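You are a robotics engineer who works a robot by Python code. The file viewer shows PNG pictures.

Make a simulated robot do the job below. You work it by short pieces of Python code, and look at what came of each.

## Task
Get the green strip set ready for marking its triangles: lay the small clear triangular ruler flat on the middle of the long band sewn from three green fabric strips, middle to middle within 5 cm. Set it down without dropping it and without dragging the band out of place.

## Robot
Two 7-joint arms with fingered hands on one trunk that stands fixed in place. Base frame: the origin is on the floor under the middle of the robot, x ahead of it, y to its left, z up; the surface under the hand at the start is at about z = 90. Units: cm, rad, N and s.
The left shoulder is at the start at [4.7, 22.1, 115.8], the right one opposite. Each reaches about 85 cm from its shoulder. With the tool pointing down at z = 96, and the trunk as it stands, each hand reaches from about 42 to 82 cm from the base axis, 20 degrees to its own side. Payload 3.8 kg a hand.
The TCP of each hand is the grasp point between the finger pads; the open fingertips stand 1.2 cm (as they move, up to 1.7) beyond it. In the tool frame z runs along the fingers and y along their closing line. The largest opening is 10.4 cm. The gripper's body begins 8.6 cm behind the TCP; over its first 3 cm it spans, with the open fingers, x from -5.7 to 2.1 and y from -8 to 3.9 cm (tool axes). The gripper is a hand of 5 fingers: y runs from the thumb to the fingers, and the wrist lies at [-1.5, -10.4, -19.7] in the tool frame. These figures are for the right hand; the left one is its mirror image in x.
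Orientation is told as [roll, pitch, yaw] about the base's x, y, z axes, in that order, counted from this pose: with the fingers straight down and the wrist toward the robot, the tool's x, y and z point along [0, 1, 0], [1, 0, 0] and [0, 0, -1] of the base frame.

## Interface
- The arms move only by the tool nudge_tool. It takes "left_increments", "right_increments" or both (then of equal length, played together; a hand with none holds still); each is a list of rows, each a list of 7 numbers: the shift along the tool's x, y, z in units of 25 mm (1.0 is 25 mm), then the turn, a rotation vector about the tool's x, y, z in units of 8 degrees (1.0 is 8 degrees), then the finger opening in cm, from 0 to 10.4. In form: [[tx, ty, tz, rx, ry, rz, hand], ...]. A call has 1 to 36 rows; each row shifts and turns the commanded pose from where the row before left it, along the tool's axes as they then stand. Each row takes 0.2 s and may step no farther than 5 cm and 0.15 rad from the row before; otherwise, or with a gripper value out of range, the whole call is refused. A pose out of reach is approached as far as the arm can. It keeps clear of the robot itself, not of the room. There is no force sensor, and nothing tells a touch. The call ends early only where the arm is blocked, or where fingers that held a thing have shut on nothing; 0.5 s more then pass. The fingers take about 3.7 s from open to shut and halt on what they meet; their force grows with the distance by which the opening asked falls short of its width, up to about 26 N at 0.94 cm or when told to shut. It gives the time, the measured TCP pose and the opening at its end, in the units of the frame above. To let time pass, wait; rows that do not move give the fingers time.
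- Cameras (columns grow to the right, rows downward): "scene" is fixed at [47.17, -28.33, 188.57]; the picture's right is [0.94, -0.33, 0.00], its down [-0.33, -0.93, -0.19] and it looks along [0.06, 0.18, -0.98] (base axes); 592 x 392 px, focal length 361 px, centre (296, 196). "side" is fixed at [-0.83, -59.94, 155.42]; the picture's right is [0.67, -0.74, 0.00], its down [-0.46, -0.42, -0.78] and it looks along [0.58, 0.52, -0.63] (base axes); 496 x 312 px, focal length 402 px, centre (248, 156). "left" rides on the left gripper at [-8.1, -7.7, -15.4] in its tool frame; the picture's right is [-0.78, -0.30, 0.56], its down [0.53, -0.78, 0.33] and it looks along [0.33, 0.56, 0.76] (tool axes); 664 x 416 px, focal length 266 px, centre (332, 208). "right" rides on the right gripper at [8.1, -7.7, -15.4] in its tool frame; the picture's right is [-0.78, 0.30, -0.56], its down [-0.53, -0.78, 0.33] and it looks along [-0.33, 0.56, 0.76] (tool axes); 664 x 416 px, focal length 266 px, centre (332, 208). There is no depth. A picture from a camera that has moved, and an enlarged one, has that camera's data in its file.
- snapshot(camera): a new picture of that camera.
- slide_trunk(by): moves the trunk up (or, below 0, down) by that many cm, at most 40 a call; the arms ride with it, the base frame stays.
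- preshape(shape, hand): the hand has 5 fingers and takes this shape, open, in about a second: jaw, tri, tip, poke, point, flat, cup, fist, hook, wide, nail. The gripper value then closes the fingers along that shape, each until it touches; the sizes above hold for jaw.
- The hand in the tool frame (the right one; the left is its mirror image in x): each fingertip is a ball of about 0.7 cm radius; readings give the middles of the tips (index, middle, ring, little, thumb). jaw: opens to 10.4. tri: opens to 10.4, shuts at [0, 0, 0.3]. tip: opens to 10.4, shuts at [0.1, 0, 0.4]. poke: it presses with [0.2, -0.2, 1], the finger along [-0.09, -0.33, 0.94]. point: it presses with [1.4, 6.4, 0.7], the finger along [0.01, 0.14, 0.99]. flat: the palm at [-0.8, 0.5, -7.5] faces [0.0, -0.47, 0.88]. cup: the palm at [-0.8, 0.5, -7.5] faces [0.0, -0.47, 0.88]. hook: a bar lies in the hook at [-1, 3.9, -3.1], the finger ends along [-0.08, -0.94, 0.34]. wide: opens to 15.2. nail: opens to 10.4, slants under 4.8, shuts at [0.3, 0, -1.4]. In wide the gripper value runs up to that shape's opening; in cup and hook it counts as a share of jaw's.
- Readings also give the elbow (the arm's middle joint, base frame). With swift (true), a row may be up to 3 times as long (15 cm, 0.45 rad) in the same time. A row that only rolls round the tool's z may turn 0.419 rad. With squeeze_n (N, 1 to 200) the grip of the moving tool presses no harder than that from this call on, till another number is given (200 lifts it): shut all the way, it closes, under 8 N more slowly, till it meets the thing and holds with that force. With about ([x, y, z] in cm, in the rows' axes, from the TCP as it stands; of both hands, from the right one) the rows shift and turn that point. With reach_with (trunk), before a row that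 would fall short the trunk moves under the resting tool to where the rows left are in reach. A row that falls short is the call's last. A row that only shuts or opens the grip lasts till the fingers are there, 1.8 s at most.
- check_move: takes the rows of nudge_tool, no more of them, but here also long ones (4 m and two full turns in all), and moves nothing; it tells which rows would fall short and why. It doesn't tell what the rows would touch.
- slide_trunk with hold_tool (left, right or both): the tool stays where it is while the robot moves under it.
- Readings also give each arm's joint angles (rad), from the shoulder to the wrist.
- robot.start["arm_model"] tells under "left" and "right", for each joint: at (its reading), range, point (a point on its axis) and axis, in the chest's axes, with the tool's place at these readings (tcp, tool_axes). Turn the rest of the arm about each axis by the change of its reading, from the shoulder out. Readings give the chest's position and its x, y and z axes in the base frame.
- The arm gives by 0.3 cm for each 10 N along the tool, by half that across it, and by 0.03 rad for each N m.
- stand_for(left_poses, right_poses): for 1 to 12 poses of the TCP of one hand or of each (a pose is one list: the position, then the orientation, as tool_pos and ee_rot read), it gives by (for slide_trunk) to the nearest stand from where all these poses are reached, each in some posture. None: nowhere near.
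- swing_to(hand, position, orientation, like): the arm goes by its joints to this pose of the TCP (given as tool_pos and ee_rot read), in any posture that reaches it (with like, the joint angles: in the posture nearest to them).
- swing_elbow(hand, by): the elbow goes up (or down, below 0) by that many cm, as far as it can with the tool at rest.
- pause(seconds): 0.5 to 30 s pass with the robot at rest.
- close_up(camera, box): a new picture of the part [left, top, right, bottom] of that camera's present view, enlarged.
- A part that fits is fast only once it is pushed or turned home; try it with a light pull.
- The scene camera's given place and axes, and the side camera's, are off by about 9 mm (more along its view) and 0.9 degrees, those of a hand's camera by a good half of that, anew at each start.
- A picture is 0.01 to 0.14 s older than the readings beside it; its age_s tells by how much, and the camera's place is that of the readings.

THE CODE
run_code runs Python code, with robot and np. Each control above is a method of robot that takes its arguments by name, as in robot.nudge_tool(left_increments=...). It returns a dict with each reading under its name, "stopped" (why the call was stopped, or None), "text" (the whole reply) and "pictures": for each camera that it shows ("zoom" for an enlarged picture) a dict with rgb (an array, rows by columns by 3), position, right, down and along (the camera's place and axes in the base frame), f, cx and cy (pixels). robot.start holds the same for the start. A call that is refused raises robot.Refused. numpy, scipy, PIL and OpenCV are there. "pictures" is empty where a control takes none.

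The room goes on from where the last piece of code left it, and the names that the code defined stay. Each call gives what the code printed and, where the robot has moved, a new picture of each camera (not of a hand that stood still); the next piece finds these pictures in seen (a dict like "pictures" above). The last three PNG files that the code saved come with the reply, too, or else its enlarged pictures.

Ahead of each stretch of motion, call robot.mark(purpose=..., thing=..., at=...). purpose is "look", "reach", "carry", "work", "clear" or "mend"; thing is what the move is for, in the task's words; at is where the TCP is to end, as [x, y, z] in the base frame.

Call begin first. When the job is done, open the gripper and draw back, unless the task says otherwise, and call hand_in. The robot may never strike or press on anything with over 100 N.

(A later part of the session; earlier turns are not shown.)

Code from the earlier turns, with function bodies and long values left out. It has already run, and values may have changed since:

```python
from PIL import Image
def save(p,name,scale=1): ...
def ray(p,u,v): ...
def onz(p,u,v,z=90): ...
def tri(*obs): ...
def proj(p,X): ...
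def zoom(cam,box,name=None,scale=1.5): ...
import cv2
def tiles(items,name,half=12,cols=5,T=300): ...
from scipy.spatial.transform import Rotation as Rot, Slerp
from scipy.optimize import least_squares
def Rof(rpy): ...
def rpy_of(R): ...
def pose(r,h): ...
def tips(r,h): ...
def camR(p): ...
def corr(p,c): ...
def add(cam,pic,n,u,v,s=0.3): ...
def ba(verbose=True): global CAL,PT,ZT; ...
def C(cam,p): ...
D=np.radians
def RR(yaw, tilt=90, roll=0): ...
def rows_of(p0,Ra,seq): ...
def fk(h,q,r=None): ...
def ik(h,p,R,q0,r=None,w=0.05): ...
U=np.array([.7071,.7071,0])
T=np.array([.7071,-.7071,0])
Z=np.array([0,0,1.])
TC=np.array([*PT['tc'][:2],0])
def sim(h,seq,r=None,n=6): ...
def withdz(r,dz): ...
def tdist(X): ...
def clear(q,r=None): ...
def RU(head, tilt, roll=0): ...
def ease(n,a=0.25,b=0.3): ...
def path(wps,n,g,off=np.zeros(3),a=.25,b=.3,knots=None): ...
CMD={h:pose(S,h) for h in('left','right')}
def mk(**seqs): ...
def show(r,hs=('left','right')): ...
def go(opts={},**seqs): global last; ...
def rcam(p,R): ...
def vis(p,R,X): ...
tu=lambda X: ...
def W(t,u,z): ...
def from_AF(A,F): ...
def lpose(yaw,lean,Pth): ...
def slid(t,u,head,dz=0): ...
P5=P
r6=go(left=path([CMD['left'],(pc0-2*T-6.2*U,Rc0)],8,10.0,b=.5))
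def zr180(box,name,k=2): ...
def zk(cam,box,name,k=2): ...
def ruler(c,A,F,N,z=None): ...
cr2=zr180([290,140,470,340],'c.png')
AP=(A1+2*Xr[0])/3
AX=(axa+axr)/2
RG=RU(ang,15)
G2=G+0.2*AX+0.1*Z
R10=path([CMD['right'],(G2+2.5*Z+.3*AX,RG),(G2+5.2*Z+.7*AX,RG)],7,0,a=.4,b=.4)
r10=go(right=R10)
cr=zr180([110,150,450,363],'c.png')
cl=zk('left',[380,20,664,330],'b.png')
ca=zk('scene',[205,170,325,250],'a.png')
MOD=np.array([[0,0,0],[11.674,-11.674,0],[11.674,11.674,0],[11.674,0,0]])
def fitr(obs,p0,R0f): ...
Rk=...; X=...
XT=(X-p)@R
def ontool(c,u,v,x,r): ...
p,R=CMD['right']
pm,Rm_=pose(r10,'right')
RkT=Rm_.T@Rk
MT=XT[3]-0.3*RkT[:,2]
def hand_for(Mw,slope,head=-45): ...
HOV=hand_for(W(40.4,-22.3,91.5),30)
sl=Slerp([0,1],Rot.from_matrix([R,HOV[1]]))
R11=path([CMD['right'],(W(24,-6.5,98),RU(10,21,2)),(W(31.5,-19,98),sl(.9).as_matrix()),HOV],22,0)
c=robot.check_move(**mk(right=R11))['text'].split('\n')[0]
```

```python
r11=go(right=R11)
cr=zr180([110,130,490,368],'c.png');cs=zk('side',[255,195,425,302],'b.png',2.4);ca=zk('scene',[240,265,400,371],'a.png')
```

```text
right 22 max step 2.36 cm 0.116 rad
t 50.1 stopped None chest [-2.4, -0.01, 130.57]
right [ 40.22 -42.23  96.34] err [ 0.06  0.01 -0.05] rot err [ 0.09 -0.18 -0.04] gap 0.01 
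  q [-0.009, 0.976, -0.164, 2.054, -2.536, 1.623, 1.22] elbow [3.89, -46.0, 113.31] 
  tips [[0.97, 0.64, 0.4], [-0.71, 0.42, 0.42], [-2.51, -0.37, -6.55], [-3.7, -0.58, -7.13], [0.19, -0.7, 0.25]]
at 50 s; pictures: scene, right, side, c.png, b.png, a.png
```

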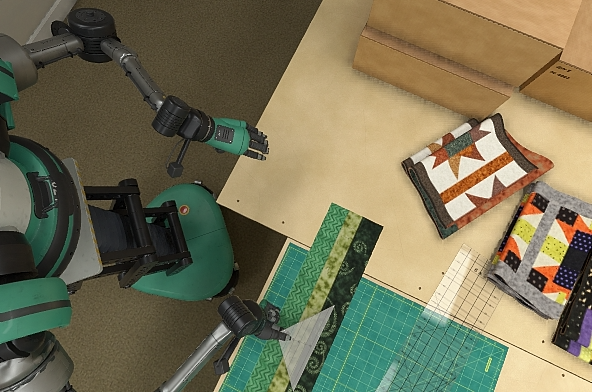

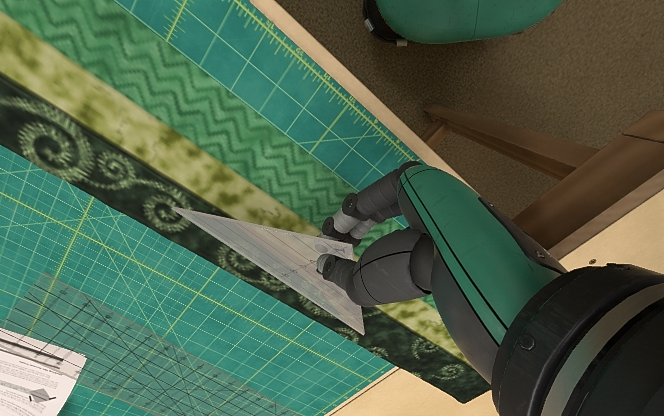

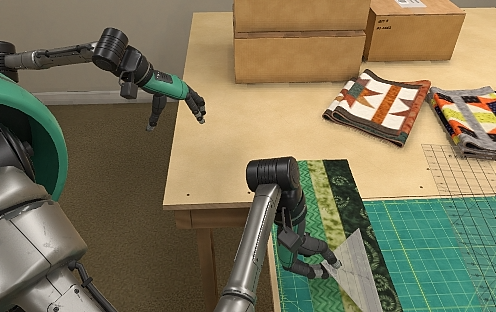

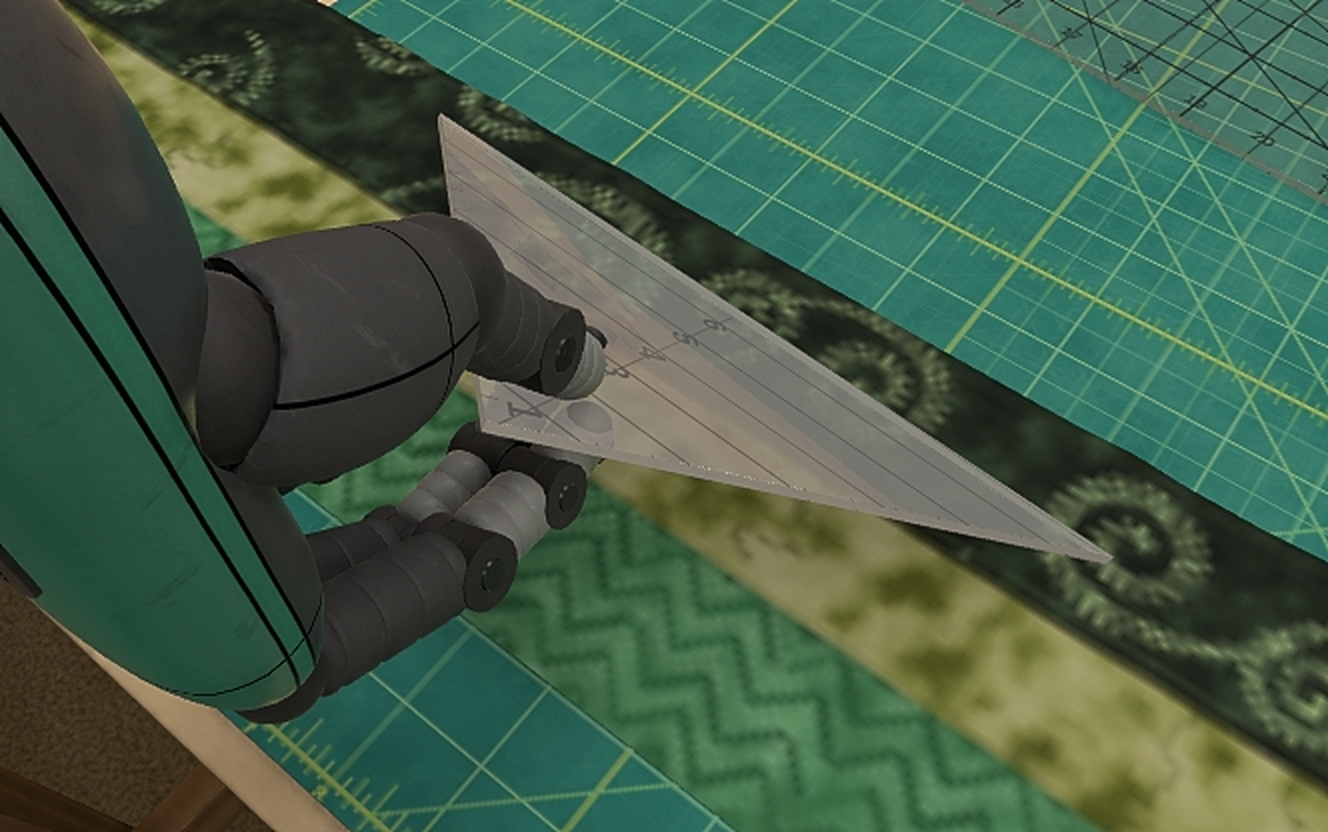

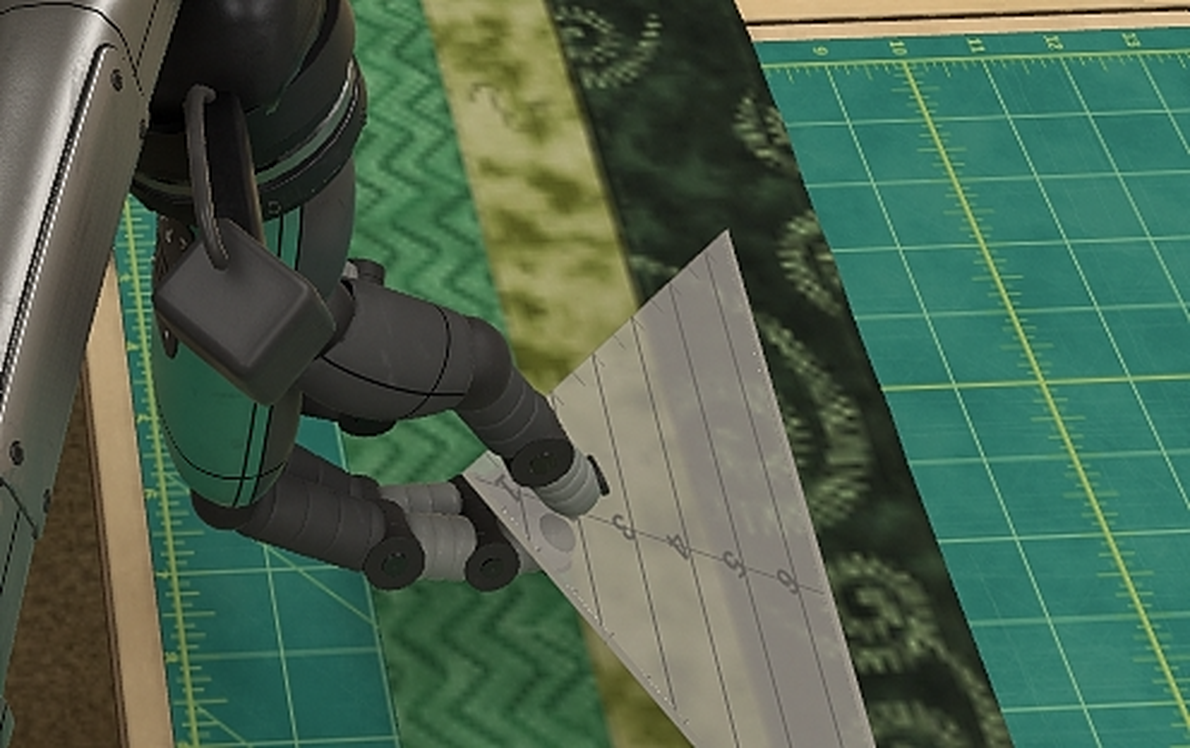

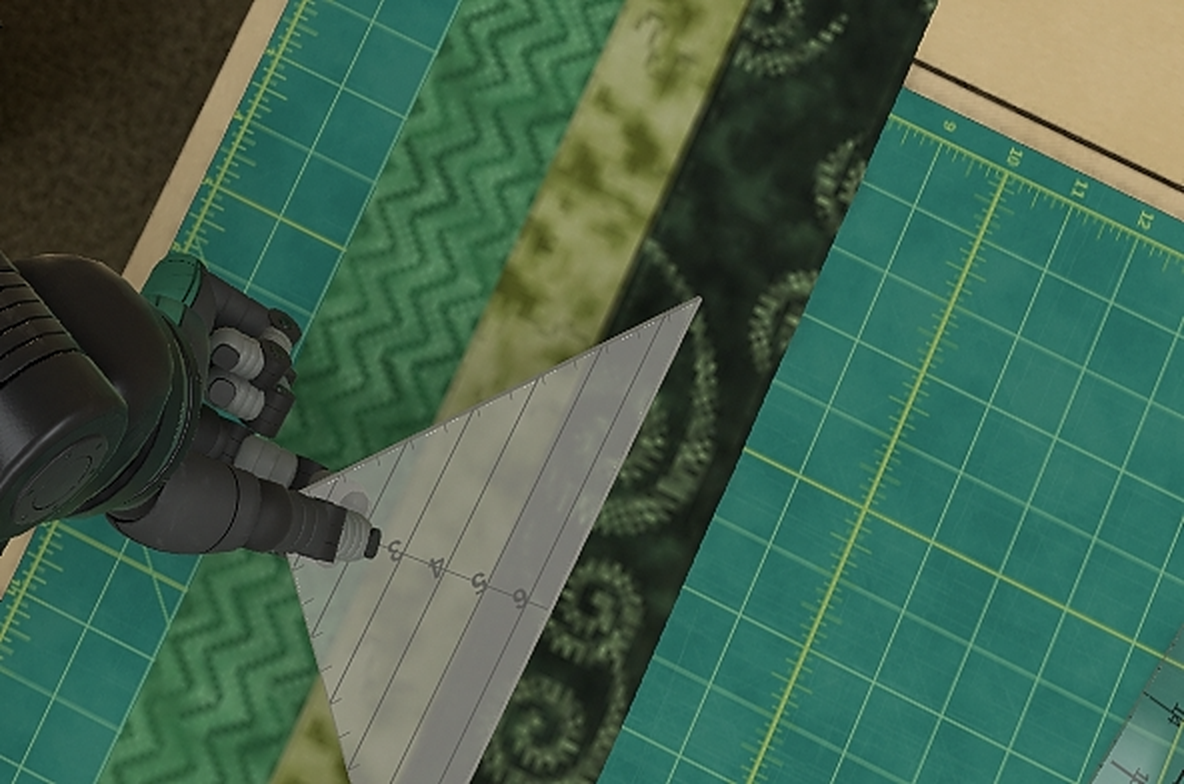

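```python
for nm,o in [('x10,5',[(cr,695,94),(cs,1043,381),(ca,866,508)]),('edge5',[(cr,614,163),(cs,883,388),(ca,745,449)])]:
    x,res=tri(*o);print(nm,tu(x),np.array(res))
for z in(89.7,89.9,90.1,90.3):
    print(z,np.linalg.norm(onz(cr,695,94,z)-onz(cr,1025,260,z)),tu(onz(cr,1025,260,z)),tu(onz(cr,631,749,z)),tu(onz(cr,949,352,z)),tu(onz(ca,186,587,z)))
X,Rk=fitr([(cr,0,(481,421),1),(cr,1,(1114,557),1),(cr,2,(441,113),1),(cs,2,(728,229),.7),(cs,0,(465,468),.7),(cs,3,(828,594),.7),(ca,2,(701,296),.7),(ca,3,(551,609),.7)],W(30,-22,97),Rot.from_euler('xyz',D([0,30,-45])).as_matrix())
pm,Rm_=pose(r11,'right');XT=(X-pm)@Rm_;print(XT,tu(X[3]))
for nm,o in [('DIP',[(cr,567,497),(cs,492,566)]),('PIP',[(cr,492,572),(cs,394,563)])]:
    x,res=tri(*o);print(nm,tu(x),(x-pm)@Rm_,np.array(res))
print([tu(x) for x in tips(r11,'right')[[0,1,4]]])
```

```text
x10,5 [ 49.37 -14.97  90.07] [0.28 0.18 0.12]
edge5 [ 44.73 -14.97  90.15] [0.21 0.12 0.11]
89.7 12.874553346494169 [ 49.86 -27.9   89.7 ] [ 29.22 -27.66  89.7 ] [ 45.04 -27.8   89.7 ] [ 28.96 -27.52  89.7 ]
89.9 12.760701782557417 [ 49.62 -27.92  89.9 ] [ 29.17 -27.68  89.9 ] [ 44.85 -27.82  89.9 ] [ 28.96 -27.48  89.9 ]
90.1 12.646850218620676 [ 49.39 -27.94  90.1 ] [ 29.12 -27.7   90.1 ] [ 44.66 -27.84  90.1 ] [ 28.96 -27.44  90.1 ]
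90.3 12.532998654683924 [ 49.16 -27.96  90.3 ] [ 29.07 -27.73  90.3 ] [ 44.47 -27.86  90.3 ] [ 28.95 -27.4   90.3 ]
res 0.14 A,F,N [array([ 30.46, -22.46,  97.7 ]), array([ 40.21, -34.2 ,  91.41]), array([ 40.96, -10.89,  92.37])] rpy [  2.74  29.85 -45.49]
[[  0.37   0.05  -2.56]
 [ 11.88   0.68   9.26]
 [-11.33  -1.79   8.95]
 [  0.28  -0.55   9.1 ]] [ 40.59 -22.54  91.89]
DIP [ 30.84 -24.34  96.4 ] [ 2.18  1.04 -1.5 ] [0.07 0.07]
PIP [ 28.39 -24.55  97.1 ] [ 2.4   1.79 -3.94] [0.01 0.01]
[array([ 32.64, -23.14,  95.64]), array([ 32.75, -21.45,  95.72]), array([ 33.22, -22.29,  96.8 ])]
at 50 s; pictures: none, as the robot has not moved
```

```python
ZBAND=90.12
Mb=X[3]-0.3*Rk[:,2];Pin=X[0]+2.85*Rk[:,0]-0.15*Rk[:,2];PinT=(Pin-pm)@Rm_
p0,Ra=CMD['right'];off=p0-pm
Mw=W(40.4,-22.4,ZBAND);v=Pin-Mb
R12=path([CMD['right'],(p0+Mw-Mb,Ra)],4,0,a=.3,b=.3)
Rb=RU(-45,36,0);sl=Slerp([0,1],Rot.from_matrix([Ra,Rb]))
for s_ in ease(7,.15,.5):
    Q_=sl(min(s_,1)).as_matrix();pin=Mw+Rot.from_rotvec(-U*D(14*s_)).apply(v)
    R12.append((pin-Q_@PinT+off,Q_,0))
print([tu(q) for q,_,_ in R12])
assert R12[-1][0][2]>92.5 and R12[-1][0][2]<93.5
r12=go(dict(squeeze_n=8),right=R12);print([tu(x) for x in tips(r12,'right')[[0,1,4]]])
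cr=zr180([110,130,490,368],'c.png');cs=zk('side',[255,205,425,312],'b.png',2.4);ca=zk('scene',[230,272,411,392],'a.png')
```

```text
[array([ 32.59, -22.16,  96.17]), array([ 32.58, -22.11,  95.64]), array([ 32.57, -22.07,  95.1 ]), array([ 32.56, -22.05,  94.88]), array([ 32.45, -22.05,  94.7 ]), array([ 32.25, -22.05,  94.3 ]), array([ 32.06, -22.05,  93.9 ]), array([ 31.89, -22.06,  93.49]), array([ 31.78, -22.06,  93.19]), array([ 31.73, -22.06,  93.01]), array([ 31.71, -22.06,  92.94])]
right 11 max step 0.53 cm 0.017 rad
t 52.7 stopped None chest [-2.41, -0.01, 130.57]
right [ 39.52 -41.5   92.93] err [-0.1   0.02 -0.01] rot err [ 0.   -0.04 -0.02] gap 0.01 
  q [-0.065, 0.942, -0.157, 2.011, -2.519, 1.531, 1.227] elbow [2.85, -45.54, 112.77] 
  tips [[0.93, 0.76, 0.44], [-0.83, 0.63, 0.48], [-2.51, -0.37, -6.55], [-3.7, -0.58, -7.13], [0.12, -0.65, 0.14]]
[array([ 31.53, -23.04,  92.06]), array([ 31.64, -21.28,  92.14]), array([ 32.12, -22.23,  93.37])]
at 53 s; pictures: scene, right, side, c.png, b.png, a.png
```

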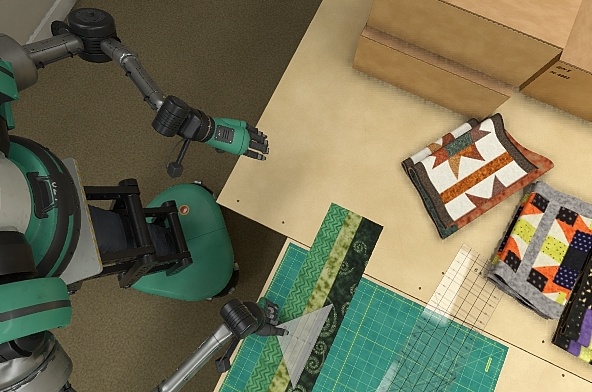

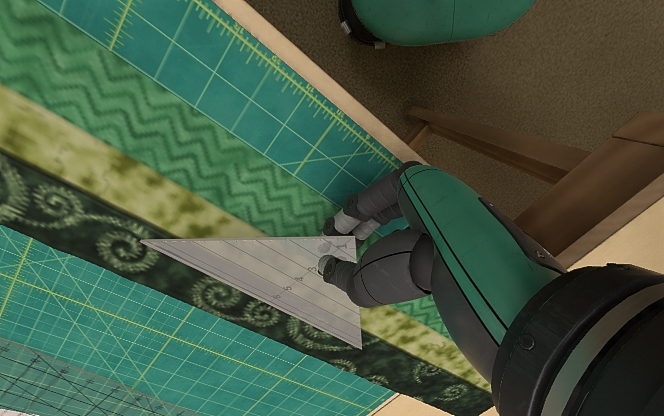

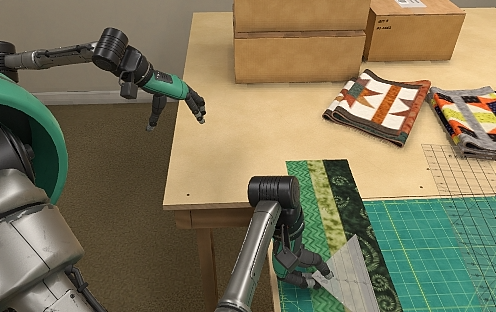

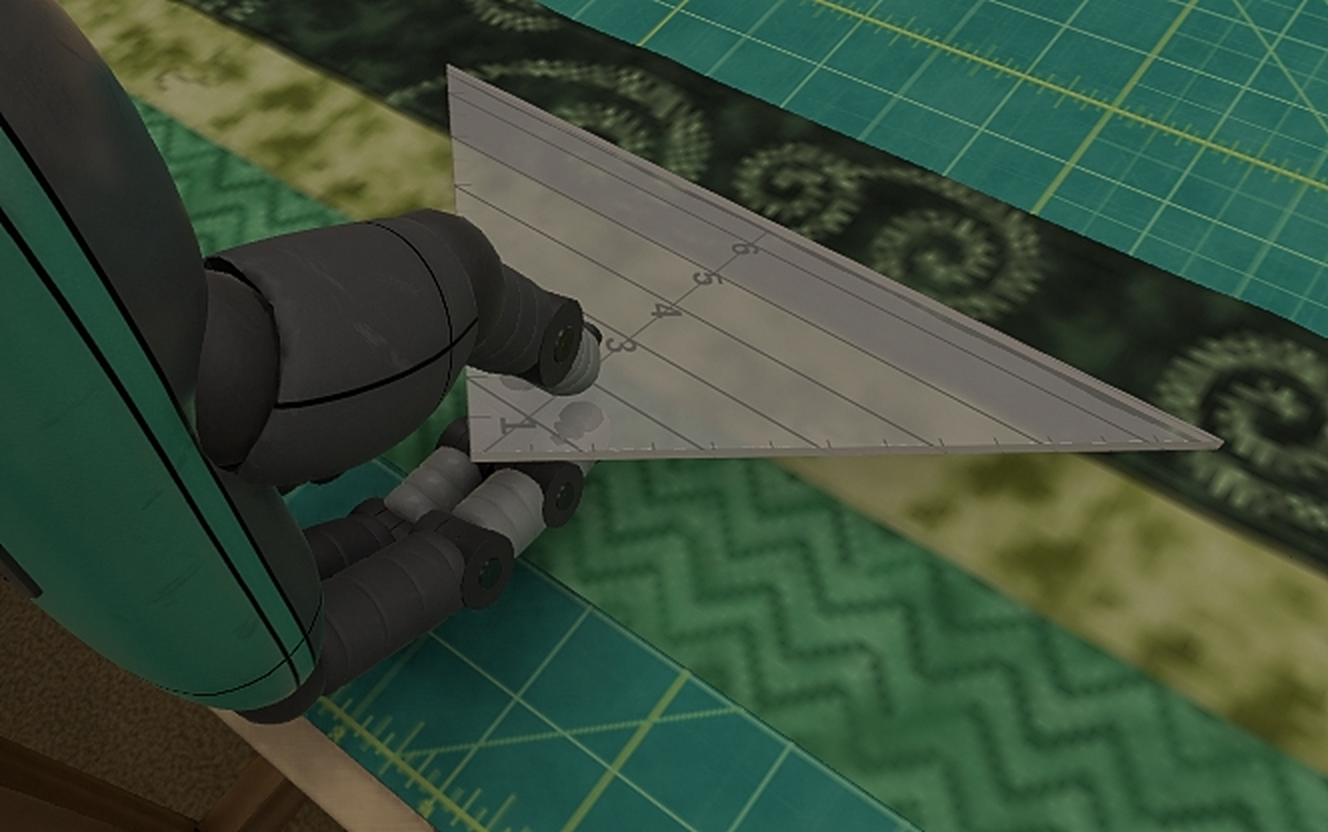

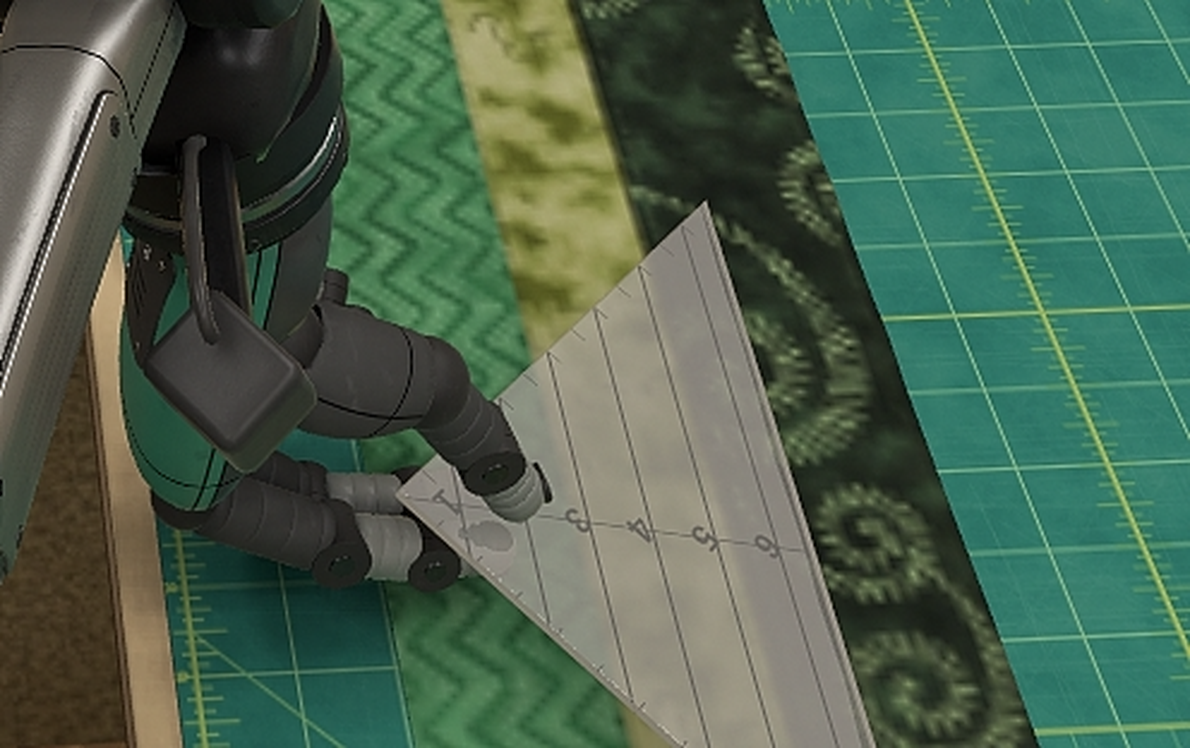

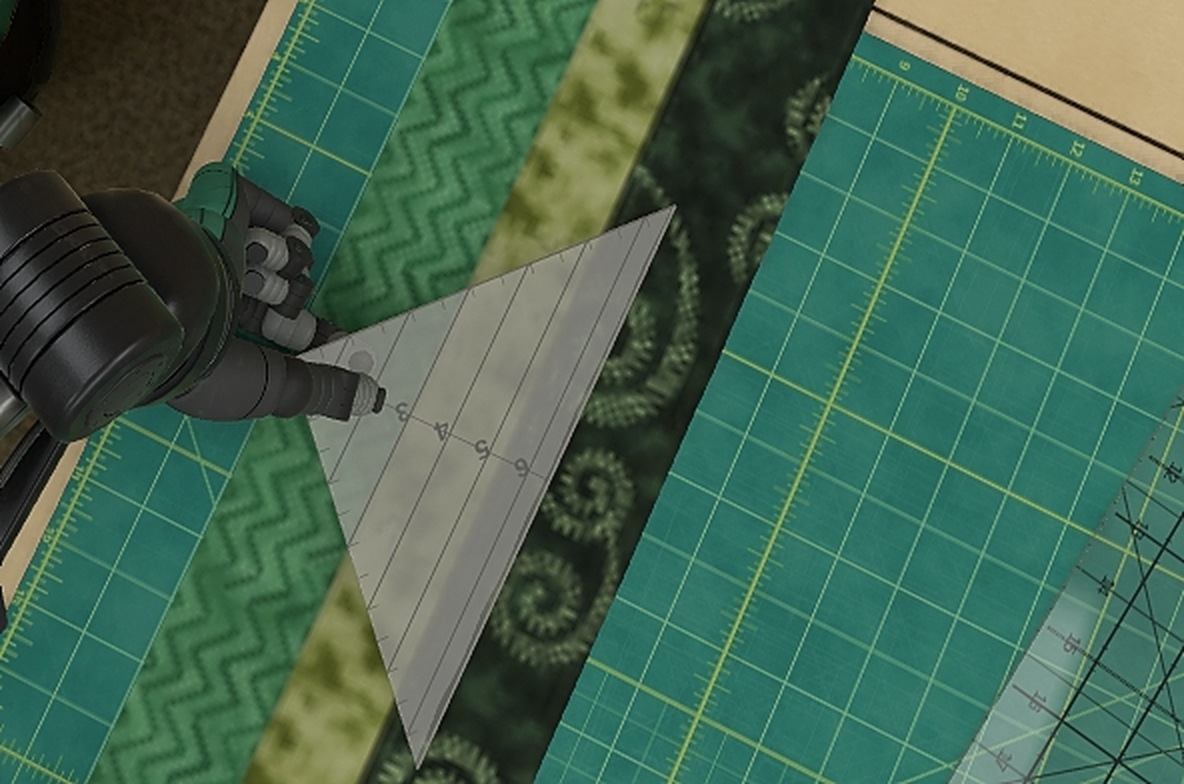

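```python
X,Rk=fitr([(cr,0,(471,452),1),(cr,1,(1225,442),1),(cr,2,(447,63),1),(cr,3,(770,232),1),(cs,2,(707,200),.7),(cs,0,(395,492),.7),(cs,3,(807,550),.7),(ca,2,(676,204),.7),(ca,1,(419,770),.7)],W(29,-22,93),Rot.from_euler('xyz',D([0,16,-45])).as_matrix())
x,res=tri((cr,641,44),(cs,884,319),(ca,724,351));print('band edge at 5in',tu(x),np.array(res))
x,res=tri((cr,1034,211),(ca,589,659));print('band edge at 10in',tu(x),np.array(res))
x,res=tri((cr,686,672),(ca,228,475));print('near edge at 10in',tu(x),np.array(res))
pm,Rm_=pose(r12,'right')
for nm,o in [('DIP',[(cr,565,495),(cs,435,569)]),('PIP',[(cr,490,570),(cs,340,565)])]:
    x,res=tri(*o);print(nm,tu(x),(x-pm)@Rm_,np.array(res))
```

```text
res 0.18 A,F,N [array([ 29.26, -22.2 ,  93.58]), array([ 40.29, -34.04,  90.32]), array([ 40.67, -10.7 ,  90.4 ])] rpy [  0.22  16.02 -45.87]
band edge at 5in [ 44.74 -14.96  90.18] [0.17 0.07 0.11]
band edge at 10in [ 44.6  -27.61  90.21] [0.1 0.1]
near edge at 10in [ 28.98 -27.58  90.25] [0.09 0.09]
DIP [ 29.9  -24.03  92.93] [ 1.92  1.01 -1.4 ] [0.05 0.05]
PIP [ 27.45 -24.28  93.78] [ 2.17  1.76 -3.87] [0.03 0.03]
at 53 s; pictures: none, as the robot has not moved
```

```python
p0,Ra=CMD['right']
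robot.mark(purpose='clear',thing='small clear triangular ruler',at=[float(v) for v in W(20,-22,102)])
R13=[(p0,Ra,1.5)]+path([(p0,Ra),(p0-1.3*T-0.08*Z,Ra)],4,1.5,a=.25,b=.4)
r13=go(dict(squeeze_n=200),right=R13);print([tu(x) for x in tips(r13,'right')[[0,1,4]]])
cr=zr180([110,130,490,368],'c.png');cs=zk('side',[255,205,425,312],'b.png',2.4);ca=zk('scene',[230,272,411,392],'a.png')
```

```text
right 5 max step 0.47 cm 0.000 rad
t 55.0 stopped None chest [-2.4, 0.01, 130.57]
right [ 38.78 -40.71  92.79] err [ 0.08 -0.11 -0.07] rot err [ 0.16 -0.12 -0.02] gap 1.33 
  q [-0.094, 0.944, -0.154, 2.049, -2.527, 1.534, 1.253] elbow [2.58, -45.99, 112.8] 
  tips [[0.9, 1.48, 0.39], [-0.83, 1.31, 0.42], [-2.49, -0.62, -5.53], [-3.67, -0.79, -6.25], [0.0, -1.53, 0.32]]
[array([ 29.98, -22.97,  91.36]), array([ 30.11, -21.24,  91.49]), array([ 31.7 , -22.08,  93.84])]
at 55 s; pictures: scene, right, side, c.png, b.png, a.png
```

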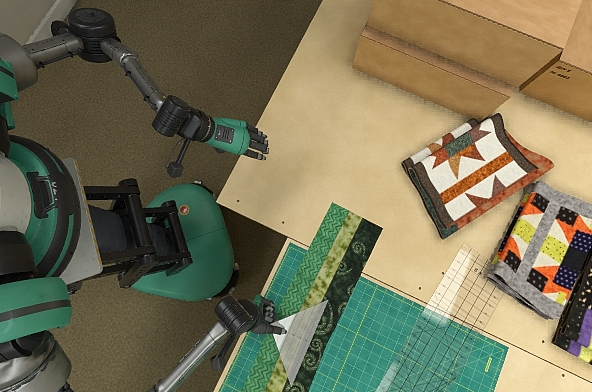

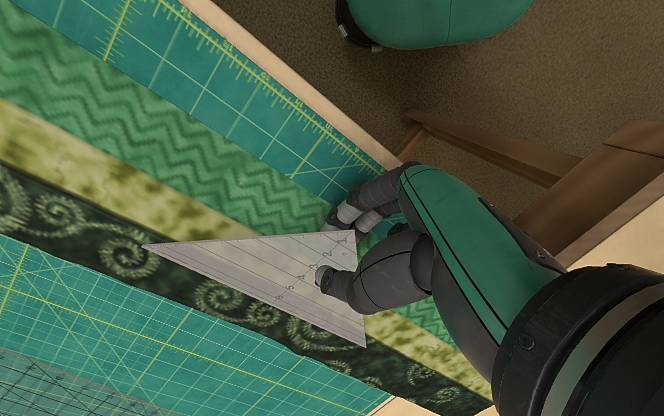

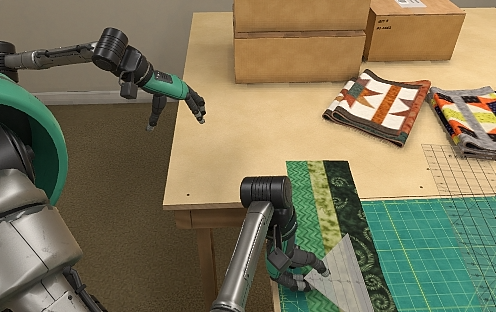

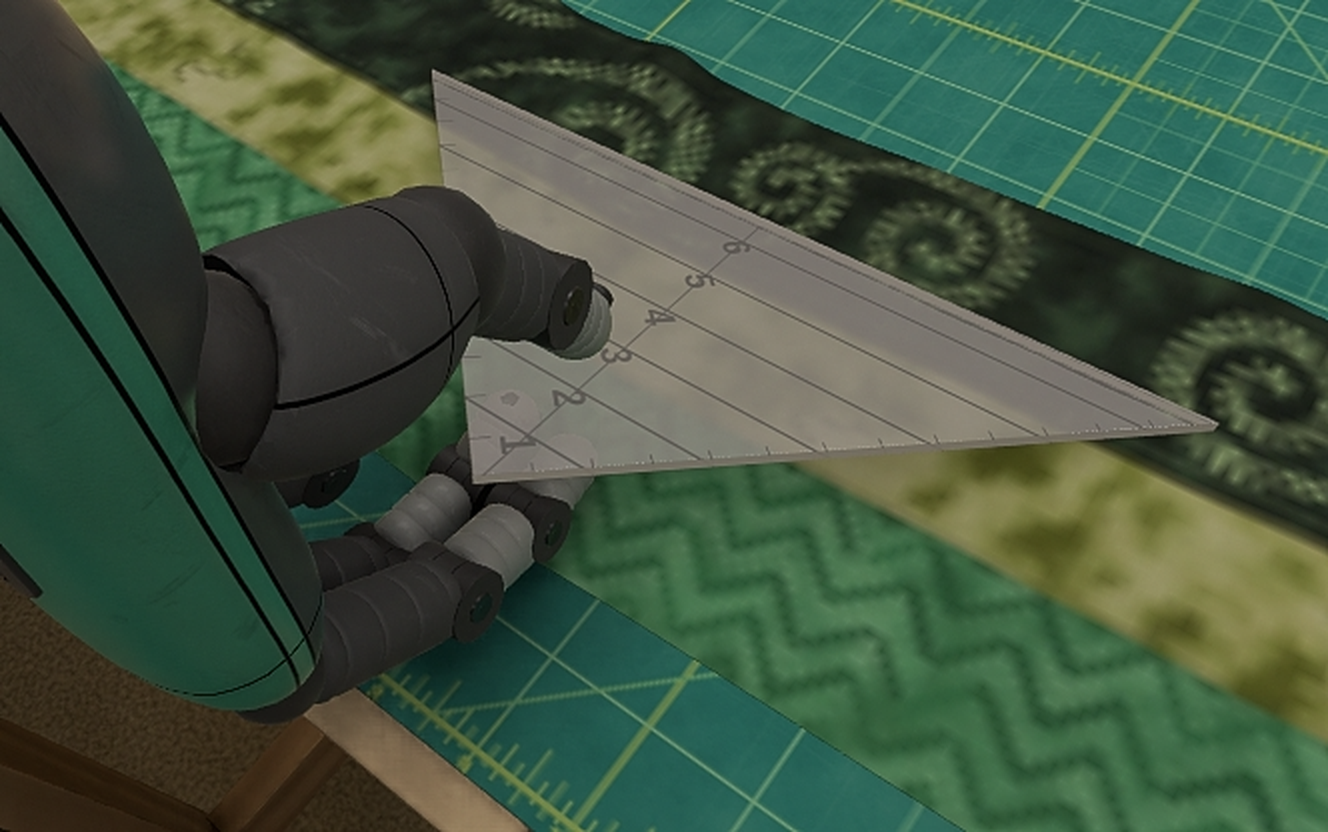

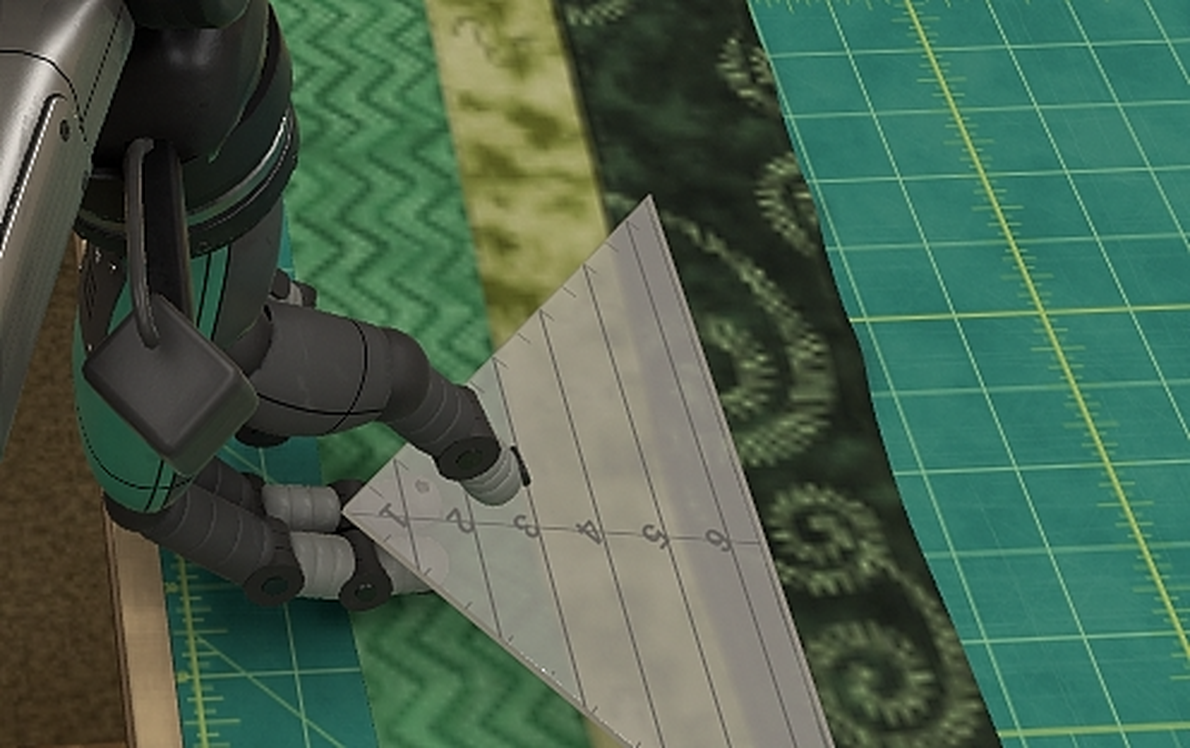

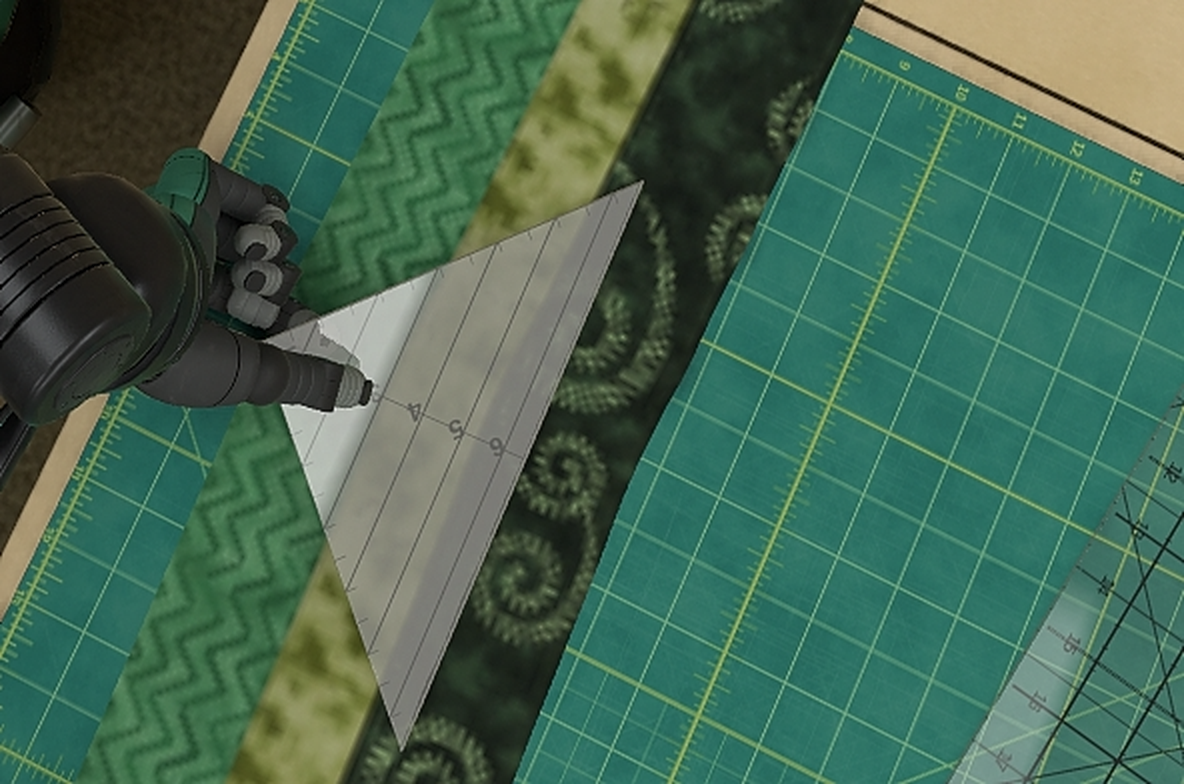

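```python
X,Rk=fitr([(cr,0,(473,474),1),(cr,1,(1219,424),1),(cr,2,(432,69),1),(cs,2,(651,193),.7),(cs,0,(342,511),.7),(ca,2,(643,180),.7),(ca,1,(402,751),.7)],W(29,-22,93),Rot.from_euler('xyz',D([0,16,-45])).as_matrix())
pm,Rm_=pose(r13,'right')
for nm,o in [('DIP',[(cr,552,531),(cs,367,592)]),('PIP',[(cr,480,607),(cs,274,586)])]:
    x,res=tri(*o);print(nm,tu(x),(x-pm)@Rm_,np.array(res))
print('gap4',[ontool(cr2,845,567,x,r6) for x in(1.8,1.95,2.1)],ontool(cr2,762,648,2.15,r6))
print('far edge',tu(tri((cr,648,40),(cs,851,320),(ca,702,341))[0]),tu(tri((cr,1043,207),(ca,568,648))[0]),'near',tu(tri((cr,696,662),(ca,210,467))[0]))
p0,Ra=CMD['right']
fing=lambda g:np.array([0,g/2+0.69,0.4])
B0=p0+Ra@np.array([0,1.4,0.4]);print(tu(B0))
def ramp(tilt,g1,n=13,dt=.1,dz=.35):
    out=[]
    for i in range(1,n+1):
        s_=i/n;g=1.5+(g1-1.5)*s_;Q_=RU(-45,36+(tilt-36)*s_**1.2)
        out.append((B0+dt*s_*T+dz*min(1,i/2)*Z-Q_@fing(g),Q_,g))
    return out
for tl in(68,74,80):
    sq=ramp(tl,7.5);print(tl,robot.check_move(**mk(right=sq+[(sq[-1][0]-3.5*T,sq[-1][1],7.5)]))['text'].split('\n')[0])
```

```text
res 0.12 A,F,N [array([ 27.88, -22.21,  92.86]), array([ 39.44, -33.71,  90.27]), array([ 39.1 , -10.36,  90.31])] rpy [  0.12  12.72 -44.13]
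DIP [ 28.32 -23.79  91.61] [ 1.72  2.26 -1.11] [0.09 0.09]
PIP [ 25.82 -24.16  92.71] [ 2.09  2.83 -3.78] [0.06 0.06]
gap4 [array([ 1.8 ,  3.17, -1.4 ]), array([ 1.95,  2.92, -1.74]), array([ 2.1 ,  2.67, -2.07])] [ 2.15  3.37 -4.12]
far edge [ 43.79 -14.97  90.08] [ 43.75 -27.67  89.91] near [ 28.14 -27.62  89.94]
[ 29.91 -22.06  91.5 ]
right 14 max step 3.50 cm 0.051 rad
68 every row is in reach
right 14 max step 3.50 cm 0.061 rad
74 every row is in reach
right 14 max step 3.50 cm 0.070 rad
80 every row is in reach
at 55 s; pictures: scene, side
```

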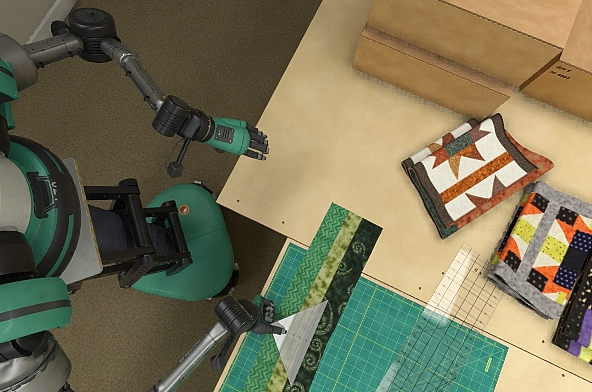

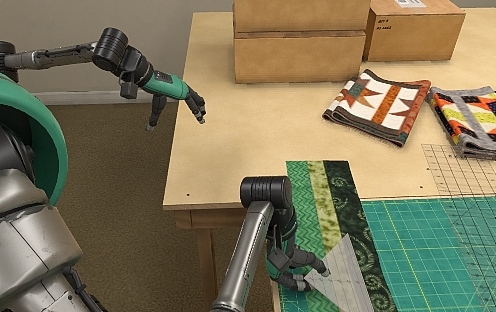

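```python
sq=ramp(78,7.0,n=13,dt=.15)
robot.mark(purpose='mend',thing='small clear triangular ruler',at=[float(v) for v in sq[-1][0]])
r14=go(right=sq);print([tu(x) for x in tips(r14,'right')[[0,1,4]]])
cr=zr180([60,140,500,416],'c.png');cs=zk('side',[255,205,425,312],'b.png',2.4);ca=zk('scene',[230,272,411,392],'a.png')
```

```text
right 13 max step 0.41 cm 0.067 rad
t 58.2 stopped None chest [-2.4, -0.02, 130.5]
right [ 41.31 -43.16  92.98] err [ 0.02  0.04 -0.13] rot err [ 0.22 -0.02  0.14] gap 7.22 
  q [0.553, 0.874, -0.386, 1.255, -1.885, 1.916, 0.836] elbow [13.88, -43.42, 115.02] 
  tips [[0.82, 4.17, 0.36], [-0.9, 4.2, 0.38], [-2.49, -0.62, -5.53], [-3.67, -0.79, -6.25], [0.04, -4.26, 0.33]]
[array([ 30.06, -22.85,  91.77]), array([ 30.03, -21.13,  91.75]), array([ 38.3 , -22.05,  93.53])]
at 58 s; pictures: scene, right, side, c.png, b.png, a.png
```

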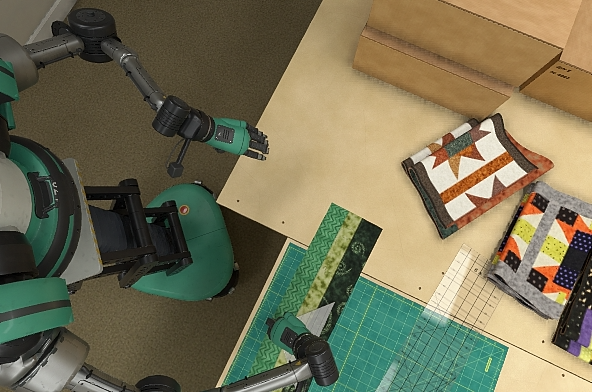

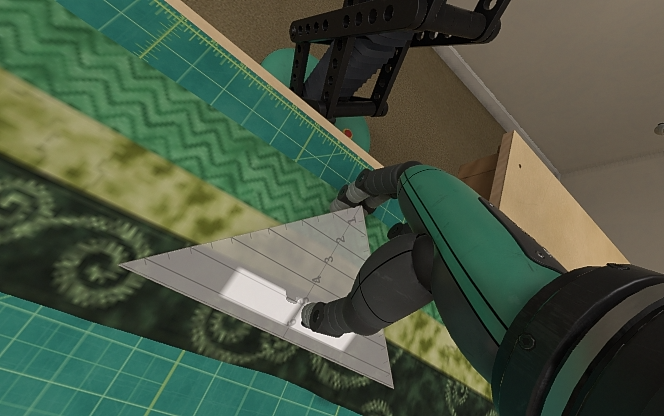

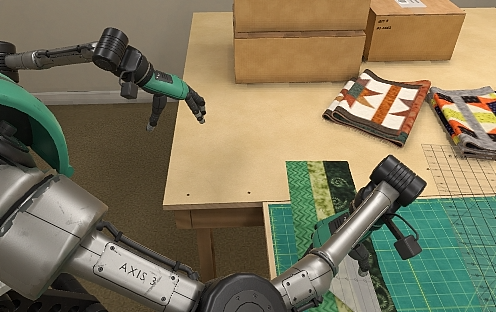

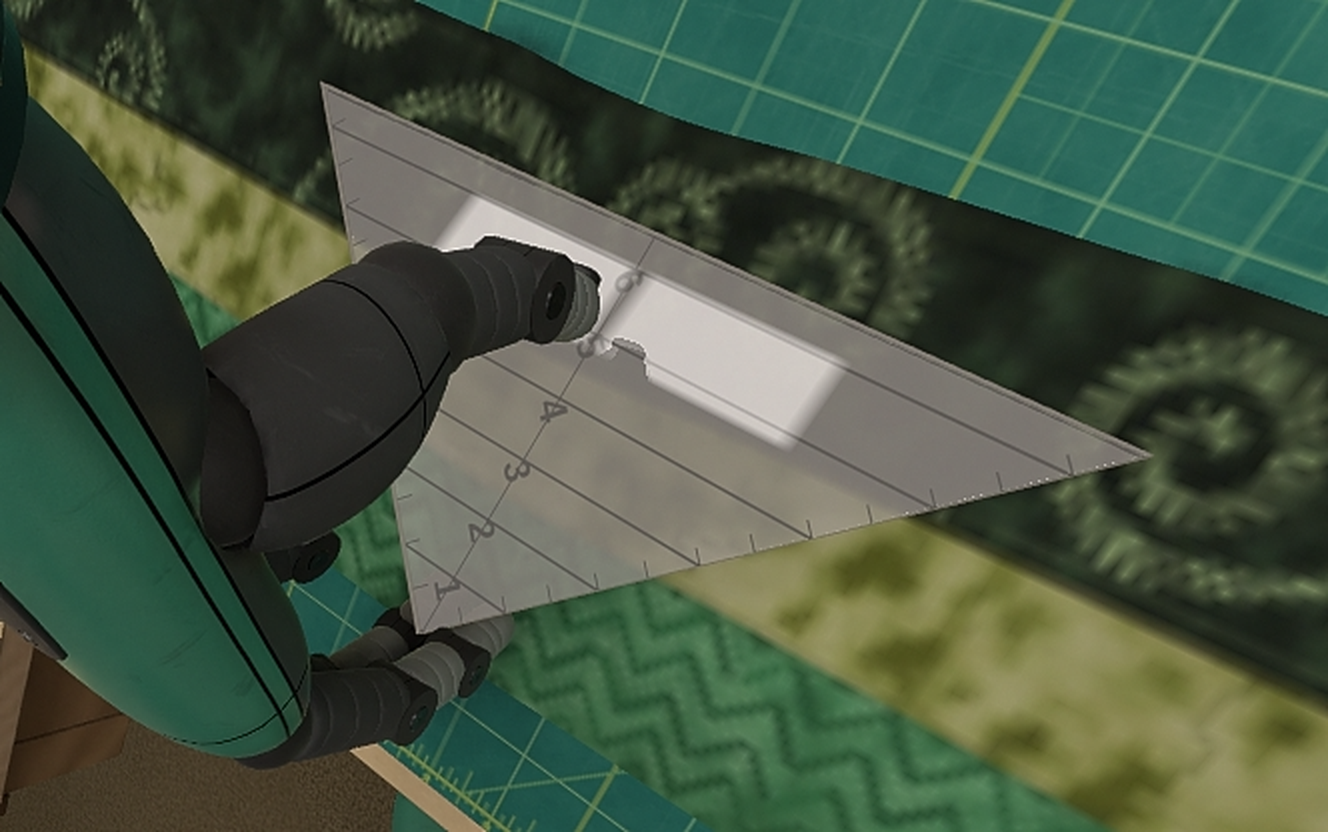

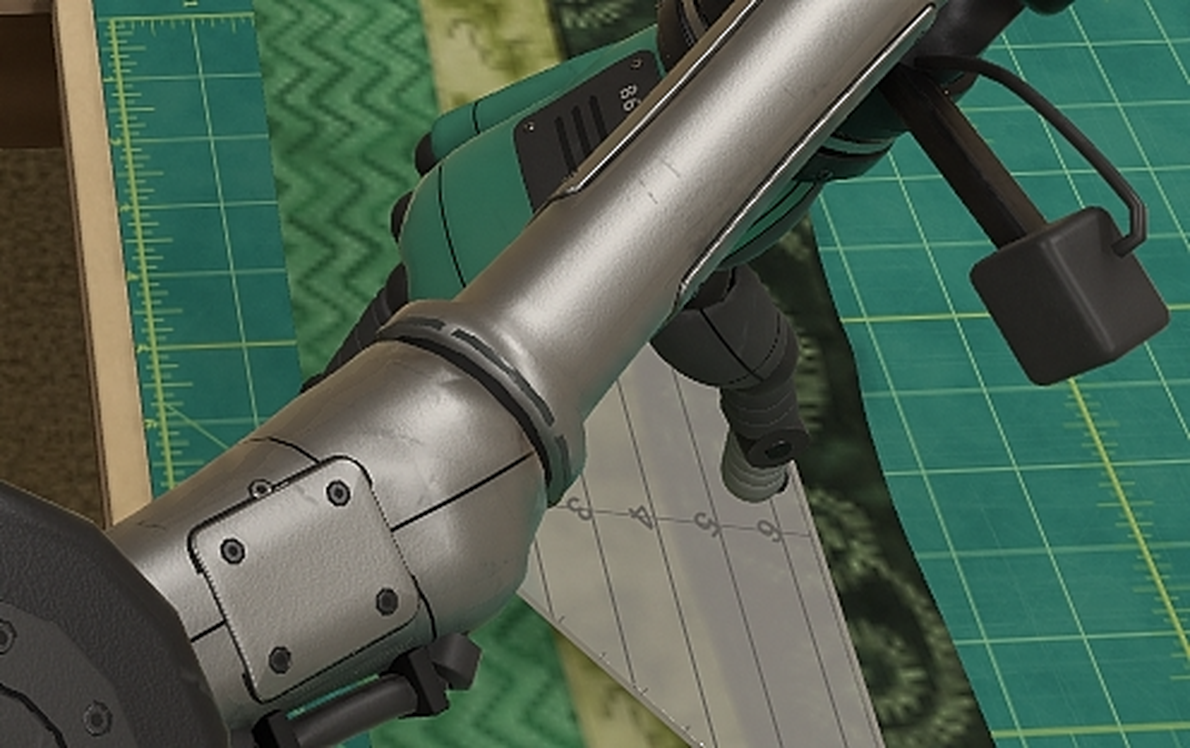

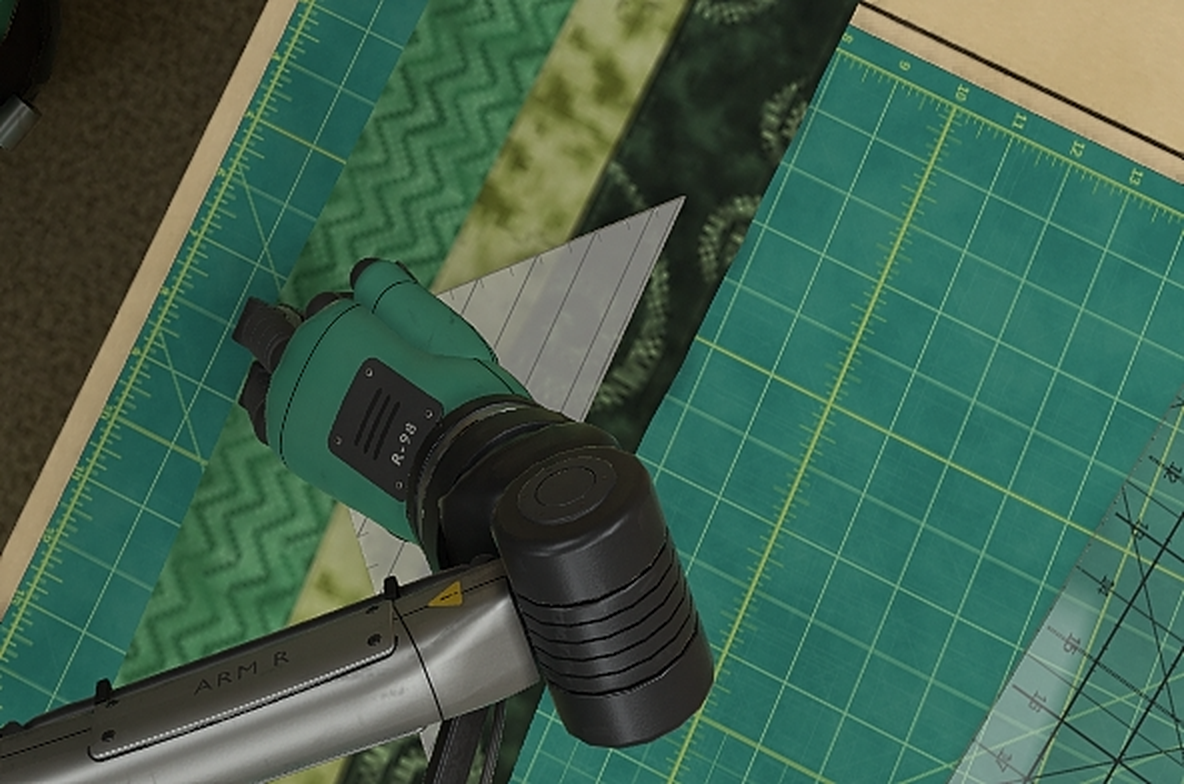

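```python
X,Rk=fitr([(cr,0,(415,634),1),(cr,1,(1156,456),1),(cr,2,(320,82),1),(cr,3,(654,238),1),(cs,3,(813,535),.7),(ca,2,(686,195),.7)],W(29,-22,93),Rot.from_euler('xyz',D([0,16,-45])).as_matrix())
def ortho(c,t0=20,t1=52,u0=-66,u1=18,k=14,z=90.1):
    uu,tt=np.meshgrid(np.arange(u1,u0,-1/k),np.arange(t1,t0,-1/k))
    Xw=TC+tt[...,None]*T+uu[...,None]*U+z*Z-np.array(c['position']);w=Xw@c['along']
    mx=c['cx']+c['f']*(Xw@c['right'])/w-.5;my=c['cy']+c['f']*(Xw@c['down'])/w-.5;mx[w<0]=-9
    im=cv2.remap(np.asarray(c['rgb']).astype(np.uint8),mx.astype(np.float32),my.astype(np.float32),cv2.INTER_CUBIC)
    q=np.array([[(u1-tu(PT[n])[1])*k,(t1-tu(PT[n])[0])*k] for n in('b1','b2','e2','e1')]);cv2.polylines(im,[q.round().astype(np.int32)],True,(255,0,0),1);return im
Image.fromarray(np.vstack([ortho(C('scene',P5['scene'])),ortho(C('scene',seen['scene'])),ortho(C('right',r13['pictures']['right']) if r13['pictures'] else C('right',seen['right']))])).save('o.png')
cr=zr180([305,170,415,239],'c.png')
```

```text
res 0.15 A,F,N [array([ 29.24, -21.75,  93.06]), array([ 40.43, -33.6 ,  90.42]), array([ 40.73, -10.25,  90.2 ])] rpy [ -0.56  13.59 -45.87]
at 58 s; pictures: o.png, c.png
```

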